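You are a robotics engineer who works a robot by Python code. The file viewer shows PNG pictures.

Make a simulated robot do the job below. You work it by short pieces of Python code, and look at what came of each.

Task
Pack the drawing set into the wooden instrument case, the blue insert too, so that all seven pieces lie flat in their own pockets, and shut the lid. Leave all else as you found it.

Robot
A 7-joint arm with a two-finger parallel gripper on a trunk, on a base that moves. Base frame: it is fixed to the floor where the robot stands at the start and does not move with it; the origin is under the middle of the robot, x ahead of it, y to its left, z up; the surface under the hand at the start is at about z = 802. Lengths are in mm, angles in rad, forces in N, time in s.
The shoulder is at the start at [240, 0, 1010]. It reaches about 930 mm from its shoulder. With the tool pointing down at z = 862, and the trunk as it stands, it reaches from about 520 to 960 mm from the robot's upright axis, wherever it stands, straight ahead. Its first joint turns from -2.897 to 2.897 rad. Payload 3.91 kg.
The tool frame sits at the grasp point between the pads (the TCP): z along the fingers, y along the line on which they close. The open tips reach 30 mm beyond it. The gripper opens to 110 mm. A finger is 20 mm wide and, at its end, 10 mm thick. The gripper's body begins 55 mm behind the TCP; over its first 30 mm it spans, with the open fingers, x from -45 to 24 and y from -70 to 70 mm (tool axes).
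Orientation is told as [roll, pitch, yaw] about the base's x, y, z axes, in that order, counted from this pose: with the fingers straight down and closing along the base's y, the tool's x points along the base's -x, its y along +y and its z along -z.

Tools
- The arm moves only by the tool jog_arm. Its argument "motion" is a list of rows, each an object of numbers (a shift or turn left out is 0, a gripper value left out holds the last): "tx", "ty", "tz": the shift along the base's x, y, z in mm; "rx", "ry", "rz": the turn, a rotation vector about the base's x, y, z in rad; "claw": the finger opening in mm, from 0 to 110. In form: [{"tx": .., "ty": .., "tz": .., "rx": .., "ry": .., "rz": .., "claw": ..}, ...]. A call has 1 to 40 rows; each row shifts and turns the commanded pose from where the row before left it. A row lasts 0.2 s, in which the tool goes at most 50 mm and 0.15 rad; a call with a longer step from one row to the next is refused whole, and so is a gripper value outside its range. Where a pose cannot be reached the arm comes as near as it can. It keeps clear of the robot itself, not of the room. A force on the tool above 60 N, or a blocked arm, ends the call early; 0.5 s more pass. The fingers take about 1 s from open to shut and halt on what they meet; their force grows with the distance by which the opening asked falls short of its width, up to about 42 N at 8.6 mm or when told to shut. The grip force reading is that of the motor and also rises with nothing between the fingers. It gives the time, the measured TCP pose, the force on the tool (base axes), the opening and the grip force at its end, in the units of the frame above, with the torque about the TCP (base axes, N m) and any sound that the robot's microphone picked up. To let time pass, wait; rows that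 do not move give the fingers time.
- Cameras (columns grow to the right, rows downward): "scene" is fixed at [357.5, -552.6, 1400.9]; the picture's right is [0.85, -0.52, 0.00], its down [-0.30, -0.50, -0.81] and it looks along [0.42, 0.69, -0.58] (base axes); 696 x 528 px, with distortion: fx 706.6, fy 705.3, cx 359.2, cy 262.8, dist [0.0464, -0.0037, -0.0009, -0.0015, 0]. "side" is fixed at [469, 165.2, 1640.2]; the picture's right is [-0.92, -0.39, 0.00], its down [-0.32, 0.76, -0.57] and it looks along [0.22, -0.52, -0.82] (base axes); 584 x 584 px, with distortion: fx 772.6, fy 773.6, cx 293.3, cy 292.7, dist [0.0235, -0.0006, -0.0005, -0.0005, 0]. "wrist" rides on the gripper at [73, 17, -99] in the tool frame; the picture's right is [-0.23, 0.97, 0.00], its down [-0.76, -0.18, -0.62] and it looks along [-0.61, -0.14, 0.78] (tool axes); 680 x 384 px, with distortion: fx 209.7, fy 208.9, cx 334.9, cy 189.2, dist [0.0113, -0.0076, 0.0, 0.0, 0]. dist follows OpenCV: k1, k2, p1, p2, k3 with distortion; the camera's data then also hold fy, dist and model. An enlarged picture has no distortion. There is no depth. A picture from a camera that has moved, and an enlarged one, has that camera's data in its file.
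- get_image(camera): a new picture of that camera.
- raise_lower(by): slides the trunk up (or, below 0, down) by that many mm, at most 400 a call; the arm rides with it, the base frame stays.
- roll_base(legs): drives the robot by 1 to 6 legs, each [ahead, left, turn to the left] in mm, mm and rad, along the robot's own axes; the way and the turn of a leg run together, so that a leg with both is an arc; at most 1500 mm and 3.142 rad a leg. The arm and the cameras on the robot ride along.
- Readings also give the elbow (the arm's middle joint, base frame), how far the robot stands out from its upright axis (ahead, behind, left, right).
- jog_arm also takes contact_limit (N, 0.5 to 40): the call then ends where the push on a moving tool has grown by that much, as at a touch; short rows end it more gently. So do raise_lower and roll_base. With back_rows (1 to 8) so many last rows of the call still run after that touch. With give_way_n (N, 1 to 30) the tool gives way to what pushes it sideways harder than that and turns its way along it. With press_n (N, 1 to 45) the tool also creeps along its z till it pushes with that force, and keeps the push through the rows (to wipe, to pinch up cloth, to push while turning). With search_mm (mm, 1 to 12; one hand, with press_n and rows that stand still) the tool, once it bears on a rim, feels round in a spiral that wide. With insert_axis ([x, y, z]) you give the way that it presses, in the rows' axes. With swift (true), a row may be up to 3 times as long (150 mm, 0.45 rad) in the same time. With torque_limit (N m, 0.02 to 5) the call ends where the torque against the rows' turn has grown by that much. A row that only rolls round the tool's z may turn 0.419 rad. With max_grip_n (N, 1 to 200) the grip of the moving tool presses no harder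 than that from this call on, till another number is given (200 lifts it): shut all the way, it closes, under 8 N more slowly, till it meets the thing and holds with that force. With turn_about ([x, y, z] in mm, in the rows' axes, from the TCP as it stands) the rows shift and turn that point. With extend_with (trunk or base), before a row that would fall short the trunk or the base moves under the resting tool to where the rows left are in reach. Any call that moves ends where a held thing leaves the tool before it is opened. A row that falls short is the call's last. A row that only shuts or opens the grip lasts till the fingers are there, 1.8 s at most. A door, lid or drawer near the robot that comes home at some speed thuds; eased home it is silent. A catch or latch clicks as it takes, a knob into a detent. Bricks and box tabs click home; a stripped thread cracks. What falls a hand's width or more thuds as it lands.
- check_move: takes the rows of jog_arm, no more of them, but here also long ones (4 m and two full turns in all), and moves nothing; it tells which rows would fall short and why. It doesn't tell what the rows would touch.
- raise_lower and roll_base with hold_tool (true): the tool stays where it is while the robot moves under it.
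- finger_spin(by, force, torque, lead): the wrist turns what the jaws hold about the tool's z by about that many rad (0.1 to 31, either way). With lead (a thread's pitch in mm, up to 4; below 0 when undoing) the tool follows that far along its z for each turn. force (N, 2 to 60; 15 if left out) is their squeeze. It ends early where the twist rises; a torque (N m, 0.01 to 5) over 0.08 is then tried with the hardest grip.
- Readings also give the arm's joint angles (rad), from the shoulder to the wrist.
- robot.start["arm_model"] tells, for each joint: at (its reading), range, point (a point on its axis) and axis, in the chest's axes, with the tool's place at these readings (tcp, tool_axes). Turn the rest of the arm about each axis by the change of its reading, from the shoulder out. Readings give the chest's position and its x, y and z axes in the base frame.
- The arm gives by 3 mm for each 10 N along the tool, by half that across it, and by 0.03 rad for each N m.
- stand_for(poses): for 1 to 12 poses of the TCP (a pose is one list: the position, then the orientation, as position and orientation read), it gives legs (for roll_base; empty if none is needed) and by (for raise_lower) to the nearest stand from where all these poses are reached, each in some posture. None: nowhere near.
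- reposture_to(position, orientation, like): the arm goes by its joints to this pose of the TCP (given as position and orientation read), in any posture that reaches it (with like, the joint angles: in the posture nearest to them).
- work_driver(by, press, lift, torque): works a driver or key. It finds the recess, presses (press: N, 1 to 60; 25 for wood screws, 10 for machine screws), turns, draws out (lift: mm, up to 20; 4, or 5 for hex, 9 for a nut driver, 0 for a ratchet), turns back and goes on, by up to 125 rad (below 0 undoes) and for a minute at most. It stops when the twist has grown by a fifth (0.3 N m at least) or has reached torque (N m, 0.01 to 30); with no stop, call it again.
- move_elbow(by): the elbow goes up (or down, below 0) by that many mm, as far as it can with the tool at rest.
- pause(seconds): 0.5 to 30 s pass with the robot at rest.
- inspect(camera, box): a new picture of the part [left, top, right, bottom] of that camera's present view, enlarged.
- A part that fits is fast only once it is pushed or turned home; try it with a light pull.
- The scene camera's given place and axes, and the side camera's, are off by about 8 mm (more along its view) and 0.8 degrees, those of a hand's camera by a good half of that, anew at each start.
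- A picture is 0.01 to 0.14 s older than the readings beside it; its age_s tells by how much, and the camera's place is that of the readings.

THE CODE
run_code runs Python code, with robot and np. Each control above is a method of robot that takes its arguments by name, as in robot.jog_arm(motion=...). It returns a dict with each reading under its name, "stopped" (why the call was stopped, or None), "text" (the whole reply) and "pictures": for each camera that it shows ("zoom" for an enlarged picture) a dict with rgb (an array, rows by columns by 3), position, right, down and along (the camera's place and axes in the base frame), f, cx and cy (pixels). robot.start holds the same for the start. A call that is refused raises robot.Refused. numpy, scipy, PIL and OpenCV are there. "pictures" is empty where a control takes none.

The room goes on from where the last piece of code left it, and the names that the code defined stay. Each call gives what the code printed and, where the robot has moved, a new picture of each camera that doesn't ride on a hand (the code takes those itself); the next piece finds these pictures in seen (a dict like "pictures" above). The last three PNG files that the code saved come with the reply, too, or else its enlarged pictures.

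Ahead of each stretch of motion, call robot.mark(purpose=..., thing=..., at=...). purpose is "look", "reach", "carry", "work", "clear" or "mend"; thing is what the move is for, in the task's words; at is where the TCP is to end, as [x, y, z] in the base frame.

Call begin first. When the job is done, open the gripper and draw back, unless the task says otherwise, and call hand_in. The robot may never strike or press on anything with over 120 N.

Request:
begin()

```text
The code runs in /workdir/runs/start0.
clock: 0.0
position: [545.4, 104.3, 1093.3]
orientation: [0.0, 0.0, -0.001]
ft_force: [-0.7, 0.3, -0.2]
ft_torque: [-0.02, 0.0, 0.03]
opening: 109.9
gripper_force: 0.1
joint angles: [0.747, 1.84, -0.874, 2.053, -0.955, 2.011, -1.597]
elbow: [509.4, -206.8, 1125.7]
trunk travel left (down, up): [-525.0, 157.0]
robot x, y, heading: [-0.1, 3.7, 0.0]
stands out: [603.0, 340.0, 340.0, 340.0]
chest position: [141.6, -0.8, 1010.7]
chest axes: [[1.0, 0.0, 0.0], [0.0, 1.0, 0.0], [0.0, 0.0, 1.0]]
at 0 s; pictures: scene, side
```

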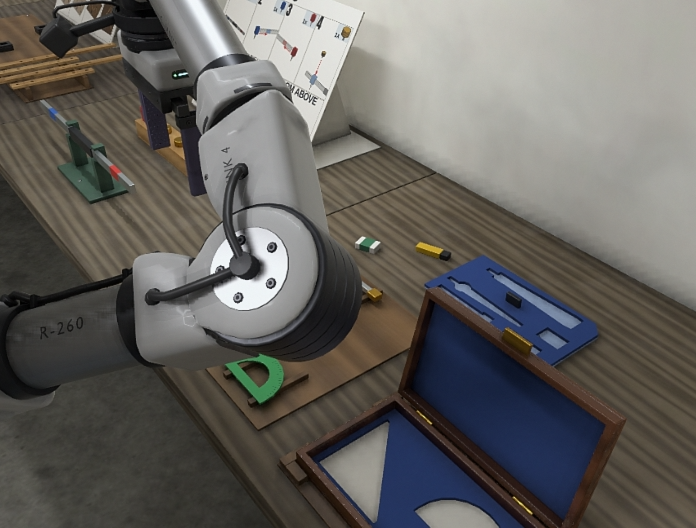

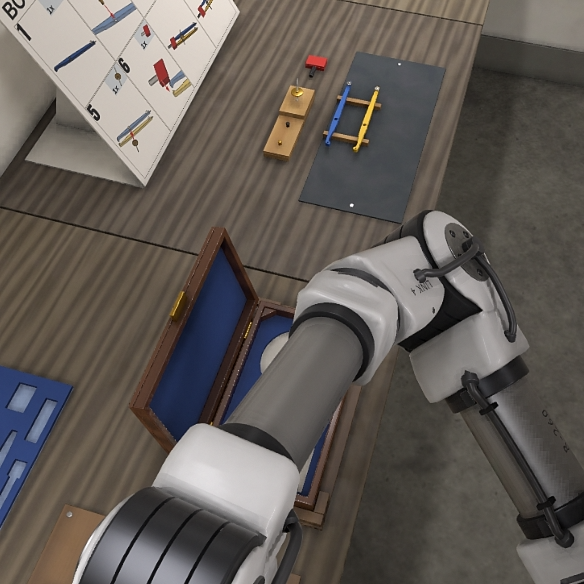

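```python
import json
from PIL import Image
print(robot.start.keys())
print({k:v for k,v in robot.start.items() if k not in ('pictures','text')})
r=robot.get_image(camera='wrist')
p=r['pictures']['wrist']
print({k:v for k,v in p.items() if k!='rgb'})
Image.fromarray(p['rgb']).resize((1360,768),Image.LANCZOS).save('w0.png')
for c in ('scene','side'):
    print({k:v for k,v in robot.start['pictures'][c].items() if k!='rgb'})
z=robot.inspect(camera='scene',box=[400,220,640,400])
print({k:v for k,v in z['pictures']['zoom'].items() if k!='rgb'}, z['pictures']['zoom']['rgb'].shape)
Image.fromarray(z['pictures']['zoom']['rgb']).save('z1.png')
z=robot.inspect(camera='scene',box=[190,240,430,440])
Image.fromarray(z['pictures']['zoom']['rgb']).save('z2.png')
```

```text
dict_keys(['stopped', 'text', 'clock', 'position', 'orientation', 'ft_force', 'ft_torque', 'opening', 'gripper_force', 'joint angles', 'elbow', 'trunk travel left (down, up)', 'robot x, y, heading', 'stands out', 'chest position', 'chest axes', 'pictures', 'arm_model'])
{'stopped': None, 'clock': 0.0, 'position': [545.4, 104.3, 1093.3], 'orientation': [0.0, 0.0, -0.001], 'ft_force': [-0.7, 0.3, -0.2], 'ft_torque': [-0.02, 0.0, 0.03], 'opening': 109.9, 'gripper_force': 0.1, 'joint angles': [0.747, 1.84, -0.874, 2.053, -0.955, 2.011, -1.597], 'elbow': [509.4, -206.8, 1125.7], 'trunk travel left (down, up)': [-525.0, 157.0], 'robot x, y, heading': [-0.1, 3.7, 0.0], 'stands out': [603.0, 340.0, 340.0, 340.0], 'chest position': [141.6, -0.8, 1010.7], 'chest axes': [[1.0, 0.0, 0.0], [0.0, 1.0, 0.0], [0.0, 0.0, 1.0]], 'arm_model': {'at': [0.747, 1.8401, -0.87389, 2.05181, -0.95539, 2.00992, -1.59645], 'range': [[-2.86234, 2.86234], [-1.15192, 2.16421], [-2.56563, 2.56563], [0.03491, 2.56563], [-2.86234, 2.86234], [-2.00713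, 2.00713], [-3.00197, 3.00197]], 'point': [[100.0, 0.0, 100.0], [100.0, 0.0, 0.0], [176.4, -70.7, 28.7], [368.6, -211.9, 117.6], [399.9, -117.0, 185.0], [405.7, 104.4, 289.1], [405.6, 104.5, 219.1]], 'axis': [[0.0, 0.0, -1.0], [-0.6795, -0.7337, 0.0], [0.7073, -0.655, 0.266], [-0.5858, -0.3323, 0.7392], [0.0236, 0.9047, 0.4254], [-0.9997, 0.0259, 0.0004], [-0.0004, 0.0002, -1.0]], 'slides': [False, False, False, False, False, False, False], 'tcp': [405.6, 104.5, 84.1], 'tool_axes': [[-1.0, 0.0002, 0.0004], [0.0002, 1.0, 0.0002], [-0.0004, 0.0002, -1.0]]}}
{'position': array([ 472.6,  121.5, 1192.2]), 'right': array([0.2265, 0.974 , 0.001 ]), 'down': array([ 0.7618, -0.1778,  0.6229]), 'along': array([ 0.6069, -0.1403, -0.7823]), 'f': 209.7, 'cx': 334.9, 'cy': 189.2, 'fy': 208.9, 'dist': array([ 0.0113, -0.0076,  0.    ,  0.    ,  0.    ]), 'model': 'radial', 'age_s': 0.028}
{'position': array([ 357.5, -552.6, 1400.9]), 'right': array([ 0.8534, -0.5213,  0.    ]), 'down': array([-0.3032, -0.4964, -0.8134]), 'along': array([ 0.424 ,  0.6942, -0.5817]), 'f': 706.6, 'cx': 359.2, 'cy': 262.8, 'fy': 705.3, 'dist': array([ 0.0464, -0.0037, -0.0009, -0.0015,  0.    ]), 'model': 'radial', 'age_s': 0.045}
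{'position': array([ 469. ,  165.2, 1640.2]), 'right': array([-0.9223, -0.3864,  0.    ]), 'down': array([-0.3178,  0.7585, -0.5689]), 'along': array([ 0.2198, -0.5247, -0.8224]), 'f': 772.6, 'cx': 293.3, 'cy': 292.7, 'fy': 773.6, 'dist': array([ 0.0235, -0.0006, -0.0005, -0.0005,  0.    ]), 'model': 'radial', 'age_s': 0.076}
{'position': array([ 357.5, -552.6, 1400.9]), 'right': array([ 0.8534, -0.5213,  0.    ]), 'down': array([-0.3032, -0.4964, -0.8134]), 'along': array([ 0.424 ,  0.6942, -0.5817]), 'f': 2053.0, 'cx': -117.0, 'cy': 124.5, 'age_s': 0.045} (524, 696, 3)
at 0 s; pictures: w0.png, z1.png, z2.png
```

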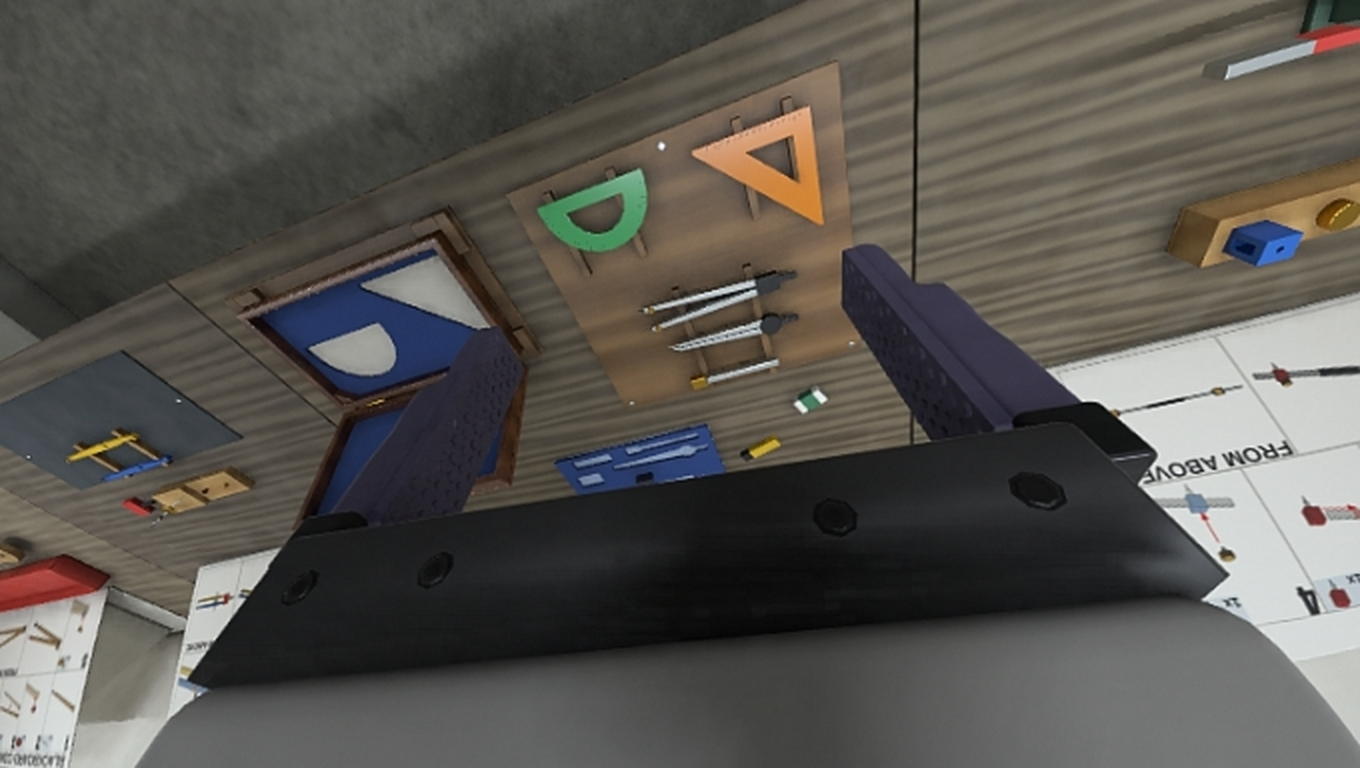

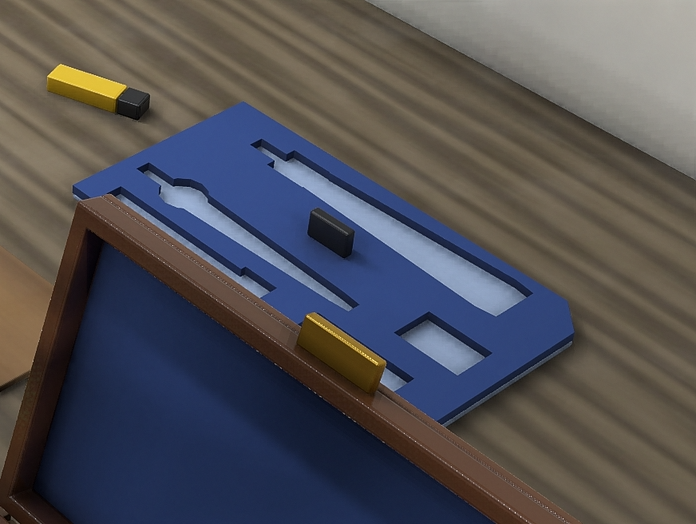

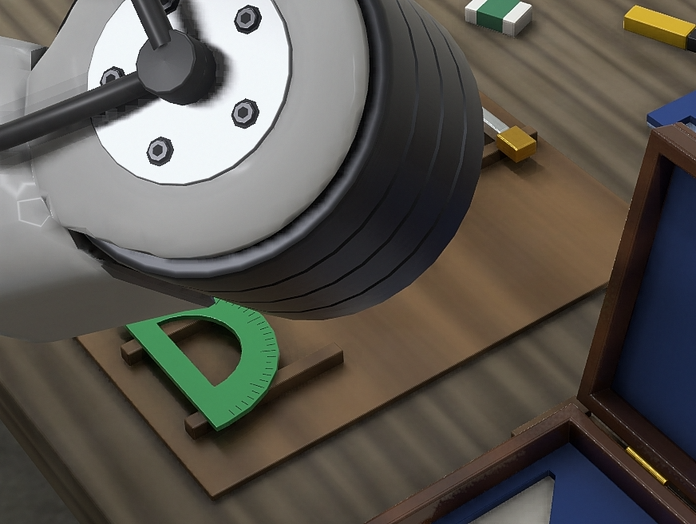

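```python
import cv2
def zoom(cam,box,name=None):
    z=robot.inspect(camera=cam,box=box)['pictures']['zoom']
    if name: Image.fromarray(z['rgb']).save(name)
    return z
W0=p
w0a=zoom('wrist',[240,20,440,140],'a.png')
w0b=zoom('wrist',[270,120,440,250],'b.png')
w0c=zoom('wrist',[100,90,280,270],'c.png')
print({k:v for k,v in w0a.items() if k!='rgb'}, w0a['rgb'].shape)
```

```text
{'position': array([ 472.6,  121.5, 1192.2]), 'right': array([0.2265, 0.974 , 0.001 ]), 'down': array([ 0.7618, -0.1778,  0.6229]), 'along': array([ 0.6069, -0.1403, -0.7823]), 'f': 673.1, 'cx': 323.6, 'cy': 542.9, 'age_s': 0.028} (385, 680, 3)
at 0 s; pictures: a.png, b.png, c.png
```

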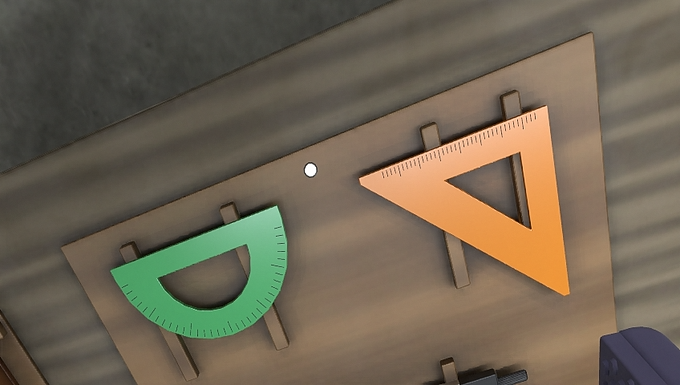

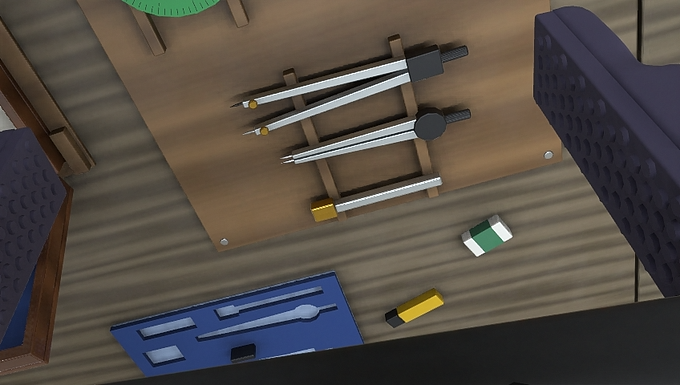

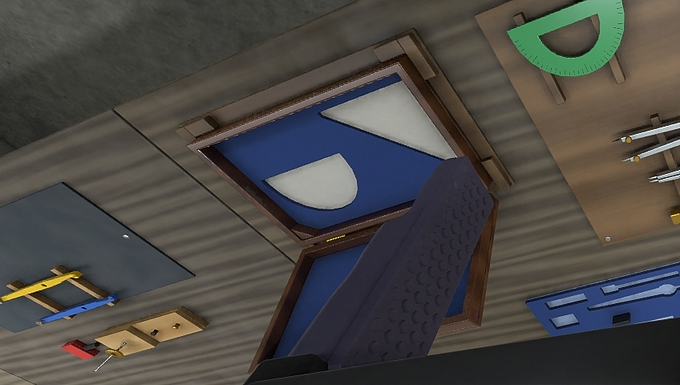

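```python
s0a=zoom('scene',[270,280,640,528],'a.png')
d0a=zoom('side',[110,210,370,550],'b.png')
d0b=zoom('side',[0,350,180,584],'c.png')
```

```text
at 0 s; pictures: a.png, b.png, c.png
```

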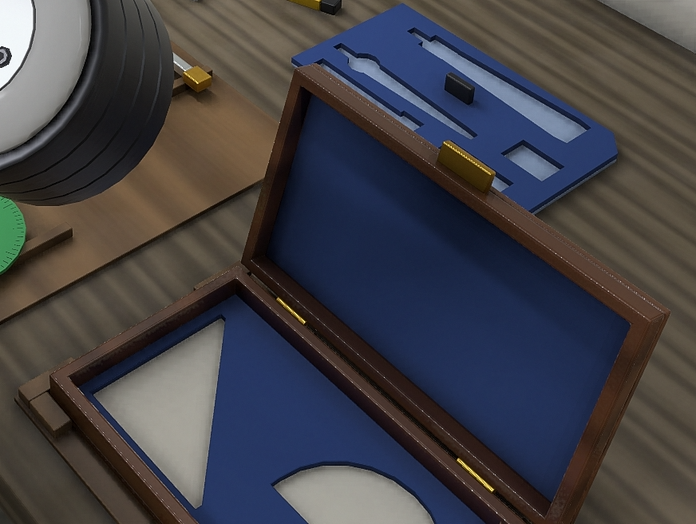

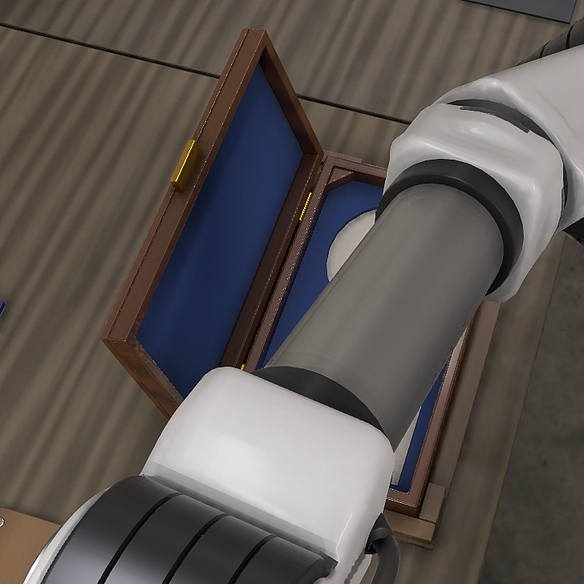

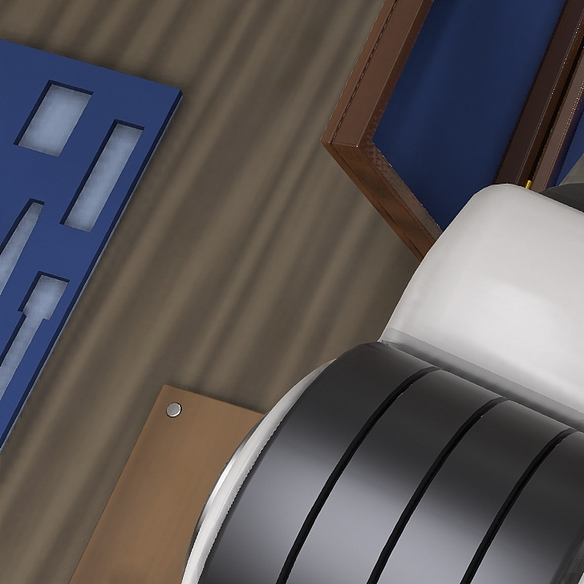

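```python
def ray(p,u,v):
    f=p['f']; fy=p.get('fy',f)
    if 'dist' in p:
        K=np.array([[f,0,p['cx']],[0,fy,p['cy']],[0,0,1.]])
        xy=cv2.undistortPoints(np.array([[[u,v]]],float),K,np.array(p['dist'],float)).ravel()
    else: xy=np.array([(u-p['cx'])/f,(v-p['cy'])/fy])
    d=np.array(p['along'])+xy[0]*np.array(p['right'])+xy[1]*np.array(p['down'])
    return np.array(p['position'],float),d/np.linalg.norm(d)
def onz(p,u,v,z):
    o,d=ray(p,u,v); return o+d*(z-o[2])/d[2]
def proj(p,P):
    P=np.atleast_2d(np.array(P,float))-np.array(p['position'])
    X=np.stack([P@p['right'],P@p['down'],P@p['along']],1)
    x=X[:,0]/X[:,2]; y=X[:,1]/X[:,2]
    if 'dist' in p:
        k1,k2,p1,p2,k3=p['dist']; r2=x*x+y*y; s=1+k1*r2+k2*r2**2+k3*r2**3
        x,y=x*s+2*p1*x*y+p2*(r2+2*x*x), y*s+p1*(r2+2*y*y)+2*p2*x*y
    return np.stack([p['cx']+p['f']*x,p['cy']+p.get('fy',p['f'])*y],1)
def tri(obs):
    A=np.zeros((3,3));b=np.zeros(3);R=[]
    for p,u,v in obs:
        o,d=ray(p,u,v);M=np.eye(3)-np.outer(d,d);A+=M;b+=M@o;R.append((o,M))
    X=np.linalg.solve(A,b)
    return X.round(1),[round(float(np.linalg.norm(M@(X-o))),1) for o,M in R]
np.set_printoptions(suppress=True,precision=2,linewidth=150)
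def ortho(p,x0,x1,y0,y1,z,s=3):
    # top view: x up, y to left
    xs=np.arange(x1,x0,-1/s); ys=np.arange(y1,y0,-1/s)
    Y,X=np.meshgrid(ys,xs)
    uv=proj(p,np.stack([X.ravel(),Y.ravel(),np.full(X.size,z)],1)).astype(np.float32)
    return cv2.remap(p['rgb'],uv[:,0].reshape(X.shape),uv[:,1].reshape(X.shape),cv2.INTER_CUBIC)
def grid(im,x0,x1,y0,y1,s,step=20):
    im=np.ascontiguousarray(im.copy()); ov=im.copy()
    for x in range(int(np.ceil(x0/step)*step),int(x1)+1,step):
        r=int(round((x1-x)*s)); cv2.line(ov,(0,r),(im.shape[1],r),(255,255,255),1); cv2.putText(im,str(x),(2,r-2),0,0.4,(255,255,0),1);cv2.putText(ov,str(x),(2,r-2),0,0.4,(255,255,0),1)
    for y in range(int(np.ceil(y0/step)*step),int(y1)+1,step):
        c=int(round((y1-y)*s)); cv2.line(ov,(c,0),(c,im.shape[0]),(255,255,255),1); cv2.putText(im,str(y),(c+2,12),0,0.4,(255,255,0),1);cv2.putText(ov,str(y),(c+2,12),0,0.4,(255,255,0),1)
    return cv2.addWeighted(im,0.75,ov,0.25,0)
S0=robot.start['pictures']['scene']; D0=robot.start['pictures']['side']
for n,pp in (('a',W0),('b',S0),('c',D0)):
    Image.fromarray(grid(ortho(pp,420,1000,-450,300,805,1.5),420,1000,-450,300,1.5,50)).save(n+'.png')
print('pin', tri([(w0b,224,242),(d0b,174,409)]))
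print('insert corner', tri([(w0b,110,327),(d0b,181,89)]))
print('lid corner', tri([(s0a,296,68),(d0a,103,338)]))
print('lid corner2', tri([(s0a,669,313),(d0a,243,29)]))
print('case corner', tri([(s0a,51,376),(d0a,417,514),(w0c,406,55)]))
```

```text
pin (array([806.9,  -4.3, 798.4]), [1.2, 1.2])
insert corner (array([ 888.9, -142.5,  797.7]), [1.7, 1.7])
lid corner (array([739.1, -84.6, 945.3]), [11.2, 11.2])
lid corner2 (array([ 769.8, -320.9,  947.4]), [7.0, 7.0])
case corner (array([ 556.2, -106.9,  813.4]), [1.9, 3.7, 2.0])
at 0 s; pictures: a.png, b.png, c.png
```

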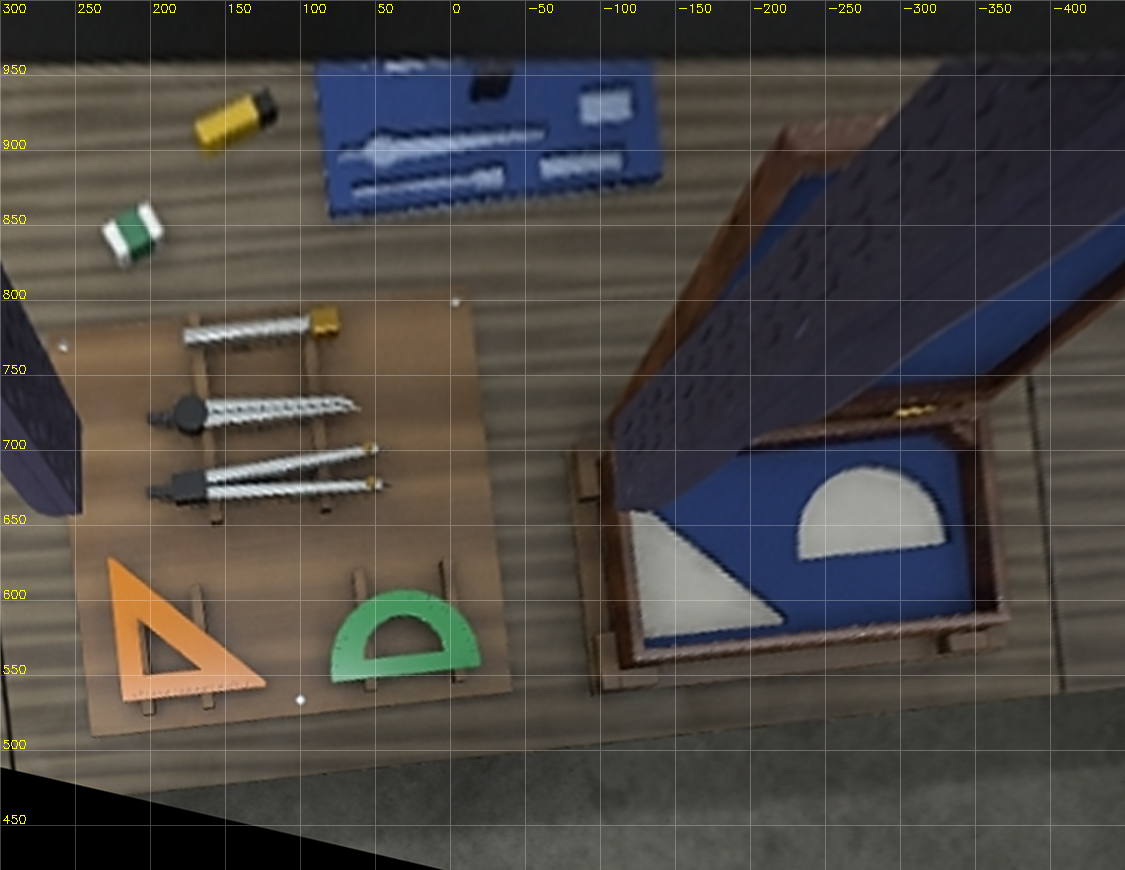

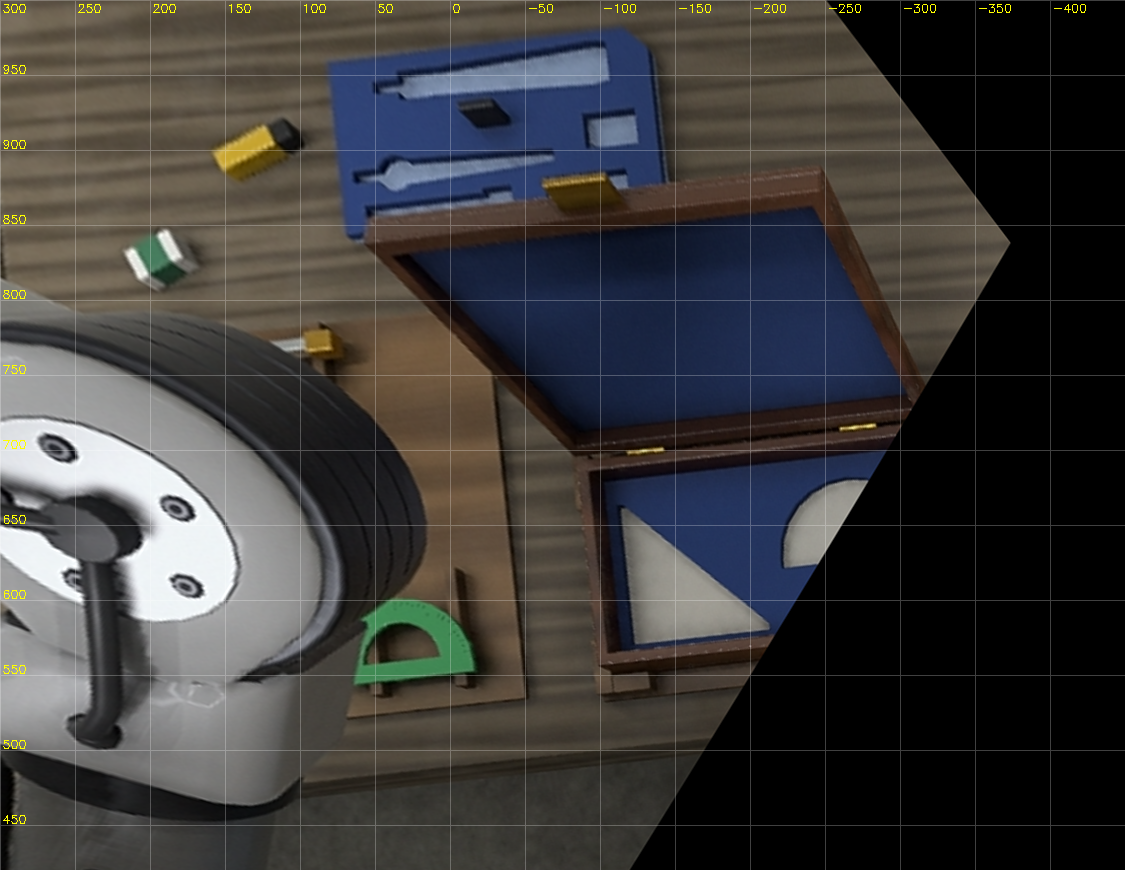

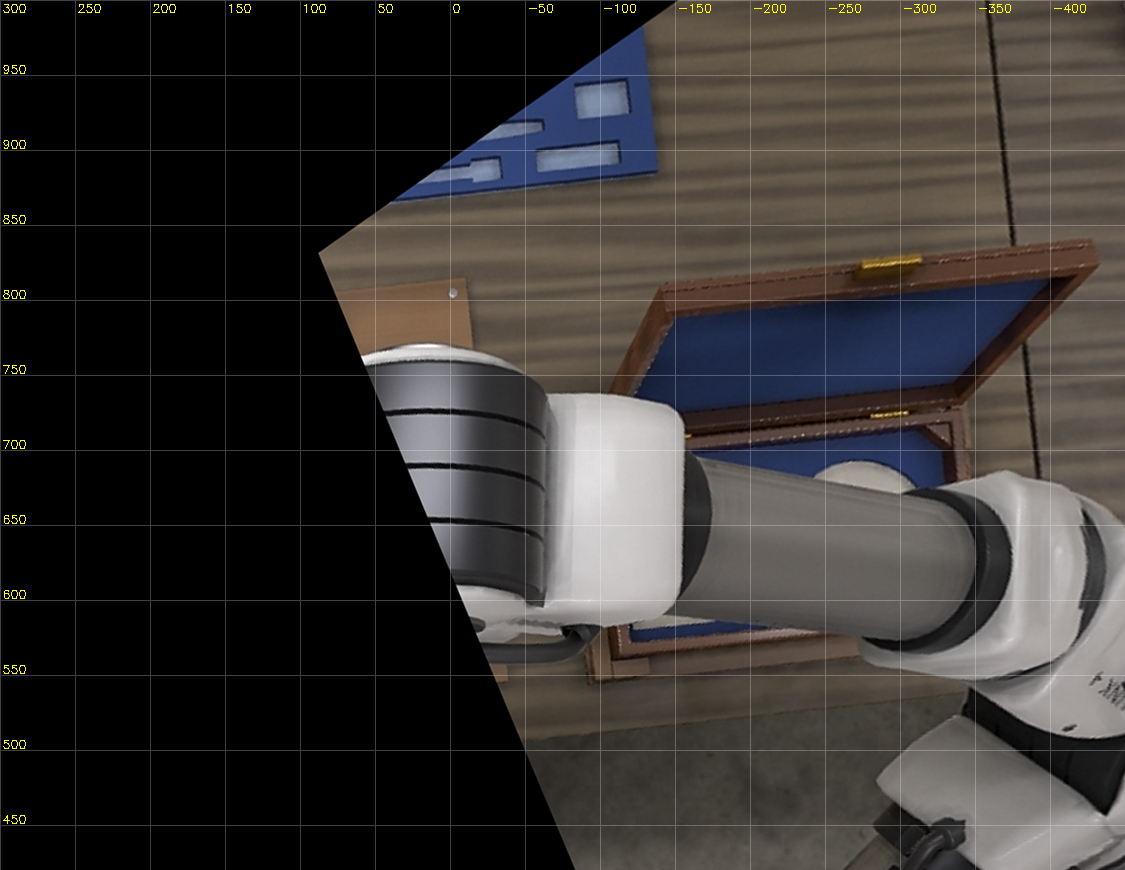

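```python
import time
def mosaic(cam,box,mag=5.0):
    # stitched undistorted sharp picture of a part of the camera's view
    W,H={'wrist':(680,384),'scene':(696,528),'side':(584,584)}[cam]
    l,t,r,b=box; l=max(l,0);t=max(t,0);r=min(r,W);b=min(b,H)
    bw,bh=W/mag,H/mag
    nx=max(1,int(np.ceil((r-l-6)/(bw-6)))); ny=max(1,int(np.ceil((b-t-6)/(bh-6))))
    xs=np.linspace(l,r-bw,nx) if nx>1 else [np.clip((l+r-bw)/2,0,W-bw)]
    ys=np.linspace(t,b-bh,ny) if ny>1 else [np.clip((t+b-bh)/2,0,H-bh)]
    Z=[zoom(cam,[int(round(x)),int(round(y)),int(round(x))+int(bw),int(round(y))+int(bh)]) for y in ys for x in xs]
    f=float(np.median([z['f'] for z in Z]))
    ext=np.array([[(0-z['cx'])/z['f'],(0-z['cy'])/z['f'],(z['rgb'].shape[1]-1-z['cx'])/z['f'],(z['rgb'].shape[0]-1-z['cy'])/z['f']] for z in Z])
    x0,y0=ext[:,0].min(),ext[:,1].min(); x1,y1=ext[:,2].max(),ext[:,3].max()
    w,h=int((x1-x0)*f)+1,int((y1-y0)*f)+1
    acc=np.zeros((h,w,3),np.float32); wt=np.zeros((h,w),np.float32); cx,cy=-x0*f,-y0*f
    for z in Z:
        s=f/z['f']; M=np.array([[s,0,cx-s*z['cx']],[0,s,cy-s*z['cy']]])
        hh,ww=z['rgb'].shape[:2]
        m=np.minimum.outer(np.minimum(np.arange(hh),np.arange(hh)[::-1]),np.minimum(np.arange(ww),np.arange(ww)[::-1])).astype(np.float32); m=np.clip(m-1,0,15)
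        mm=cv2.warpAffine(m,M,(w,h))
        acc+=cv2.warpAffine(z['rgb'].astype(np.float32),M,(w,h),flags=cv2.INTER_CUBIC,borderMode=cv2.BORDER_REPLICATE)*mm[...,None]; wt+=mm
    out={k:Z[0][k] for k in ('position','right','down','along')}
    out.update(rgb=np.clip(acc/np.maximum(wt,1e-6)[...,None],0,255).astype(np.uint8),f=f,cx=cx,cy=cy,cam=cam)
    return out
t=time.time()
M0=mosaic('wrist',[100,20,460,270],5)
print(time.time()-t,M0['rgb'].shape)
Image.fromarray(M0['rgb']).save('a.png')
Image.fromarray(grid(ortho(M0,640,980,-150,250,808,3.5),640,980,-150,250,3.5,20)).save('b.png')
cur=np.array(robot.start['position'])
for P,yaw in (([957,-25,838],-1.475),([915,140,835],-1.1),([570,190,838],-2.26),([556,30,838],-1.475),([640,-280,838],-1.475)):
    d=np.array(P)-cur
    print(P,robot.check_move(motion=[dict(tx=d[0],ty=d[1],tz=d[2],rz=yaw)])['text'])
```

```text
12.40083622932434 (1260, 1810, 3)
[957, -25, 838] every row is in reach
[915, 140, 835] every row is in reach
[570, 190, 838] every row is in reach
[556, 30, 838] every row is in reach
[640, -280, 838] every row is in reach
at 0 s; pictures: scene, side, a.png, b.png
```

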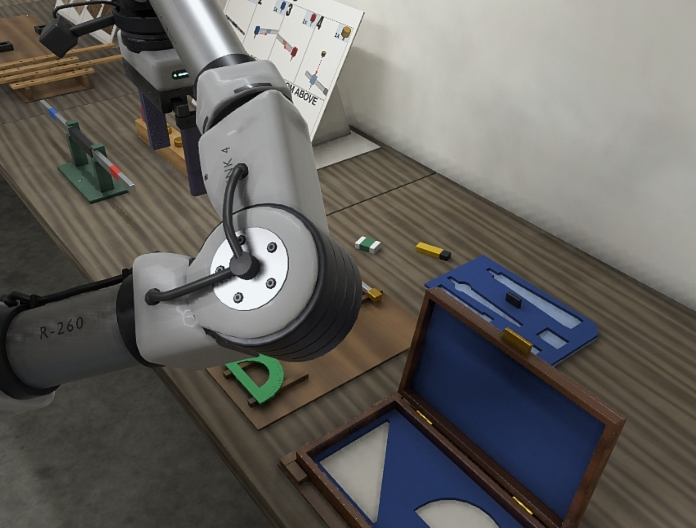

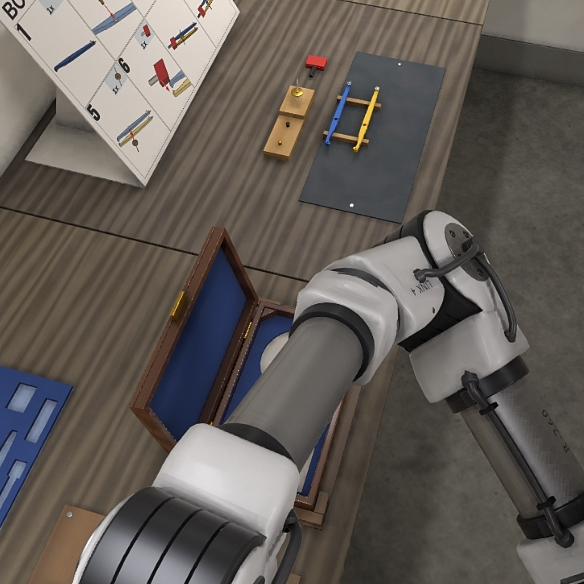

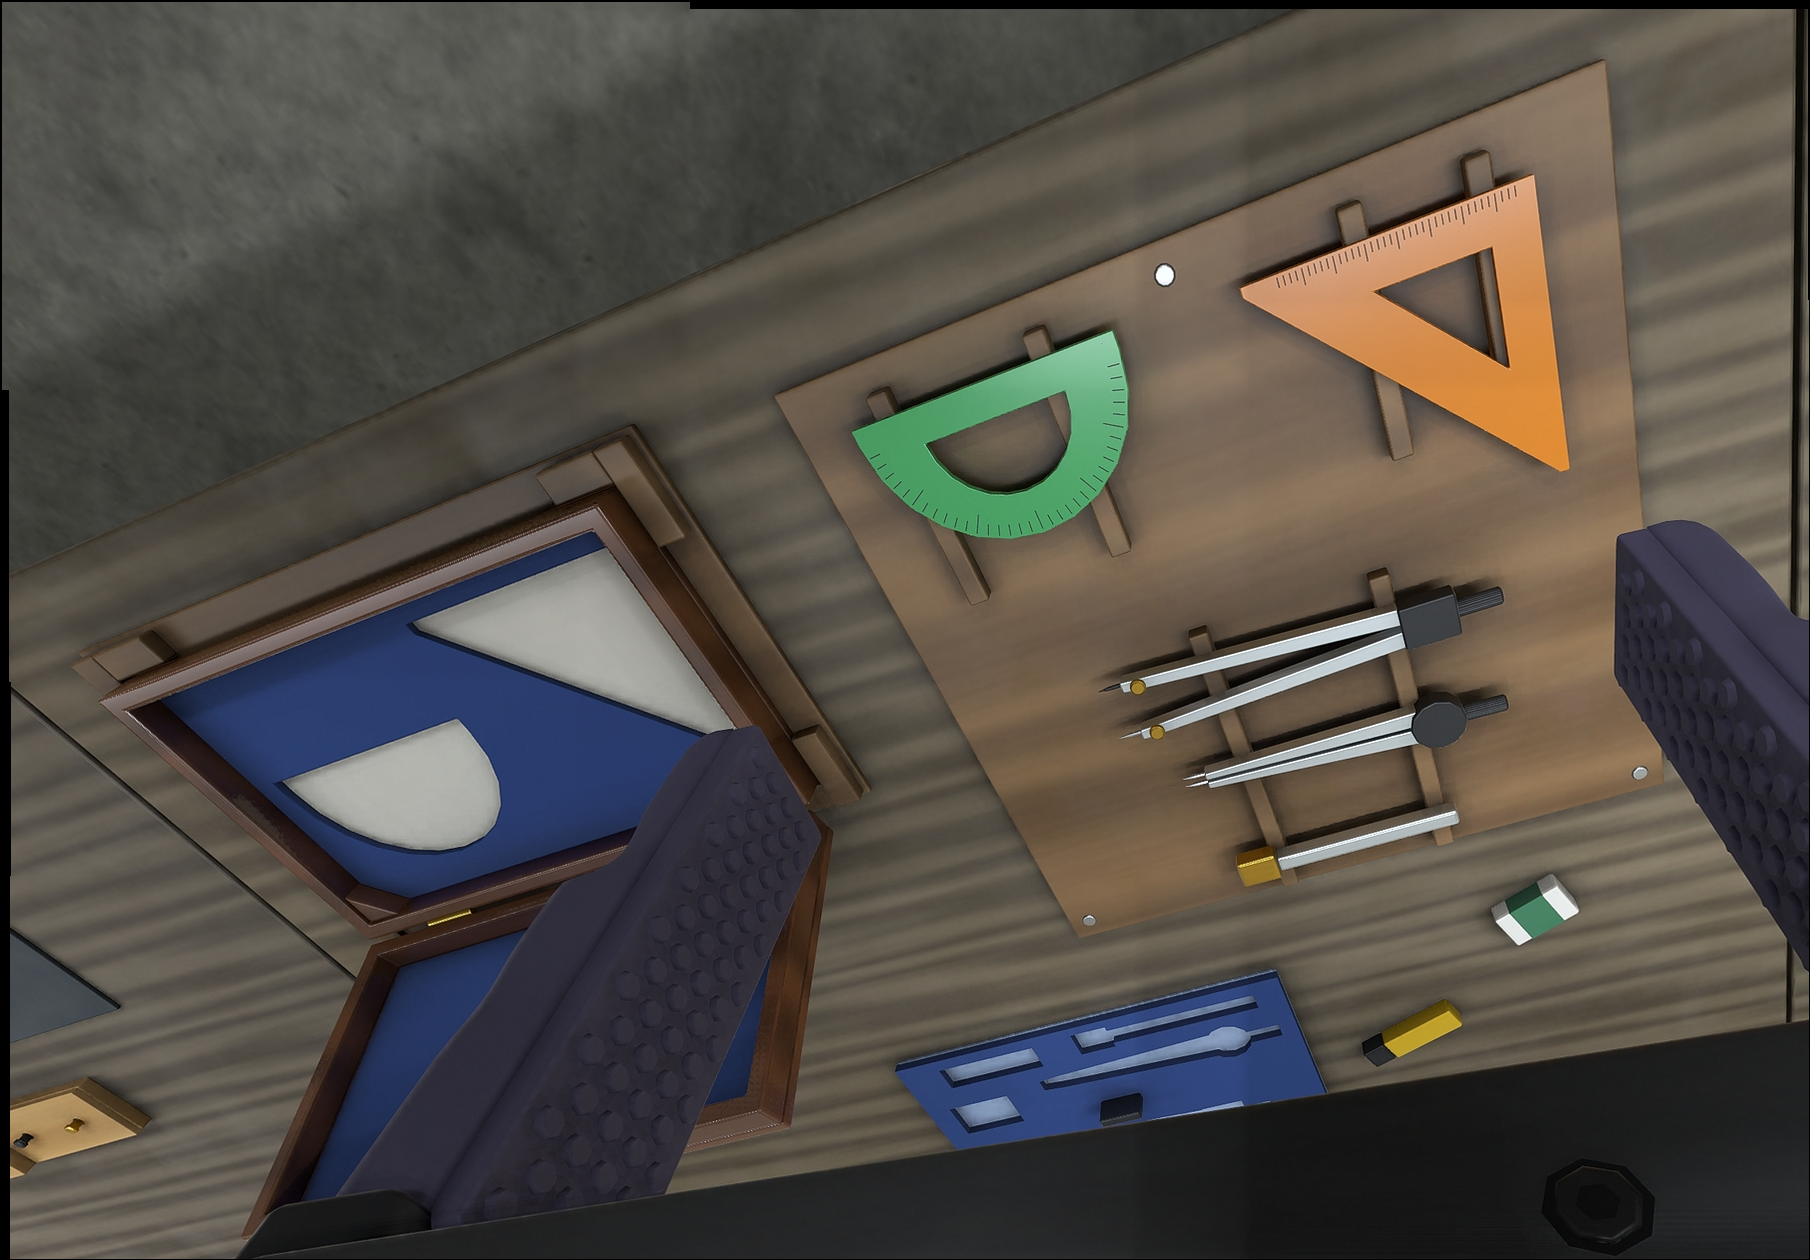

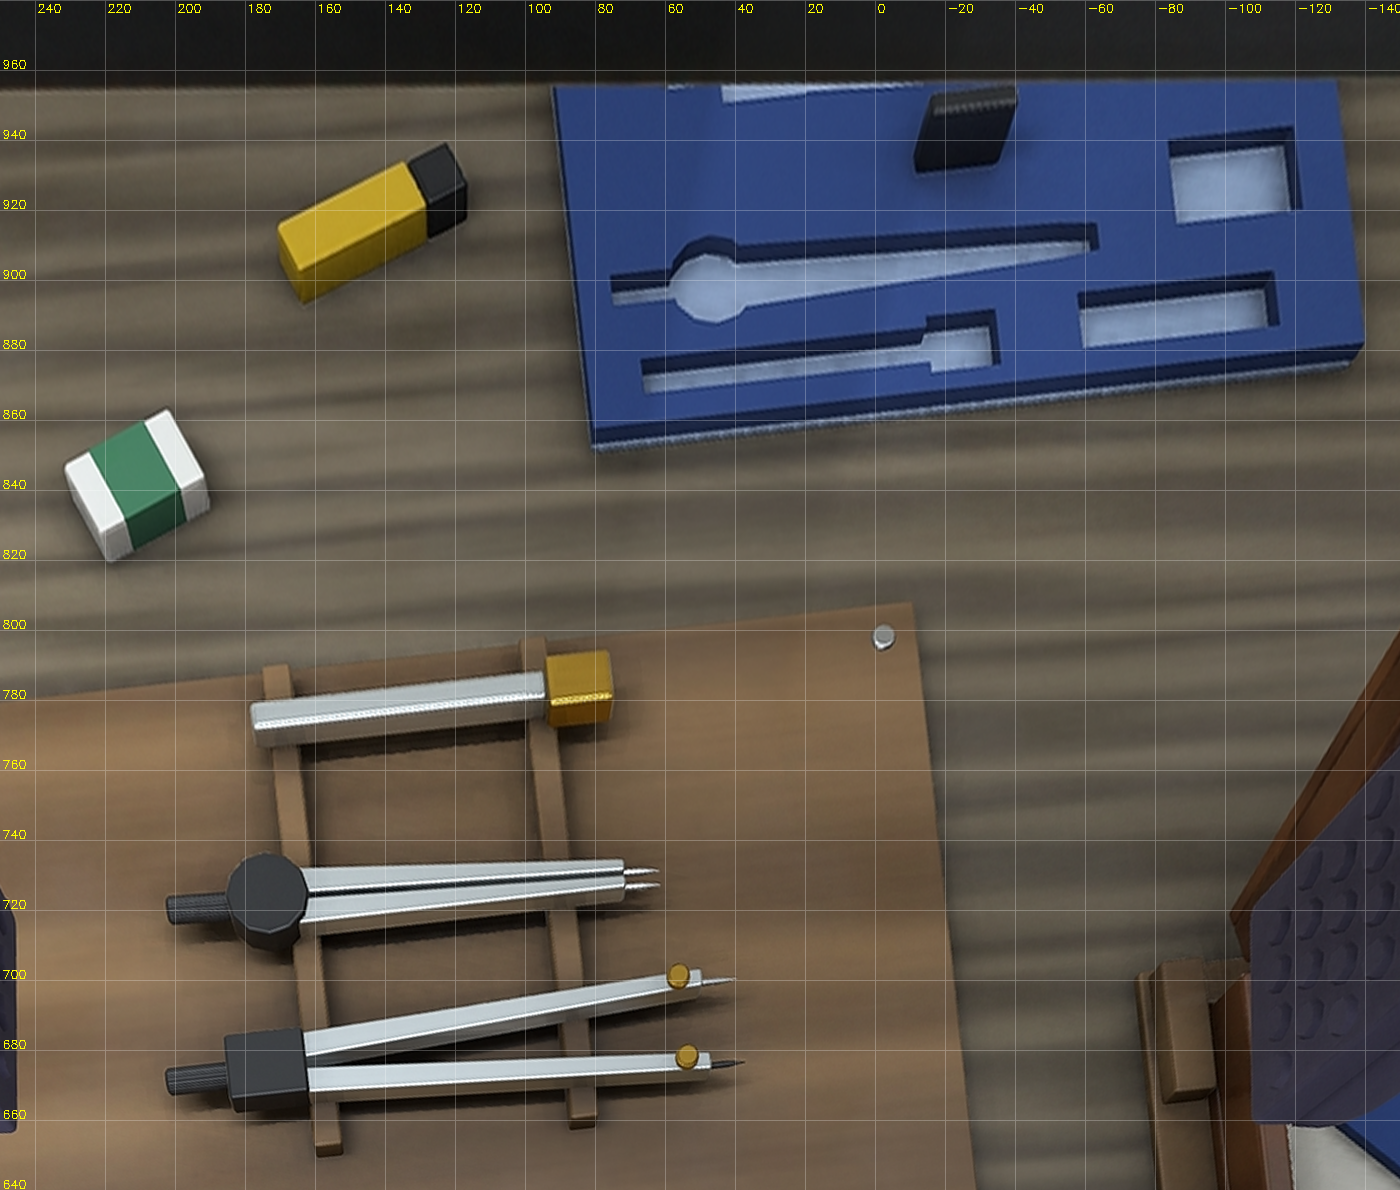

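```python
MS0=mosaic('scene',[200,220,640,528],4)
MD0=mosaic('side',[0,210,360,584],3)
print(MS0['rgb'].shape,MD0['rgb'].shape)
Image.fromarray(grid(ortho(MS0,840,1000,-150,100,808,5),840,1000,-150,100,5,20)).save('a.png')
Image.fromarray(MS0['rgb']).save('b.png')
```

```text
(1219, 1748, 3) (1121, 1079, 3)
at 0 s; pictures: a.png, b.png
```

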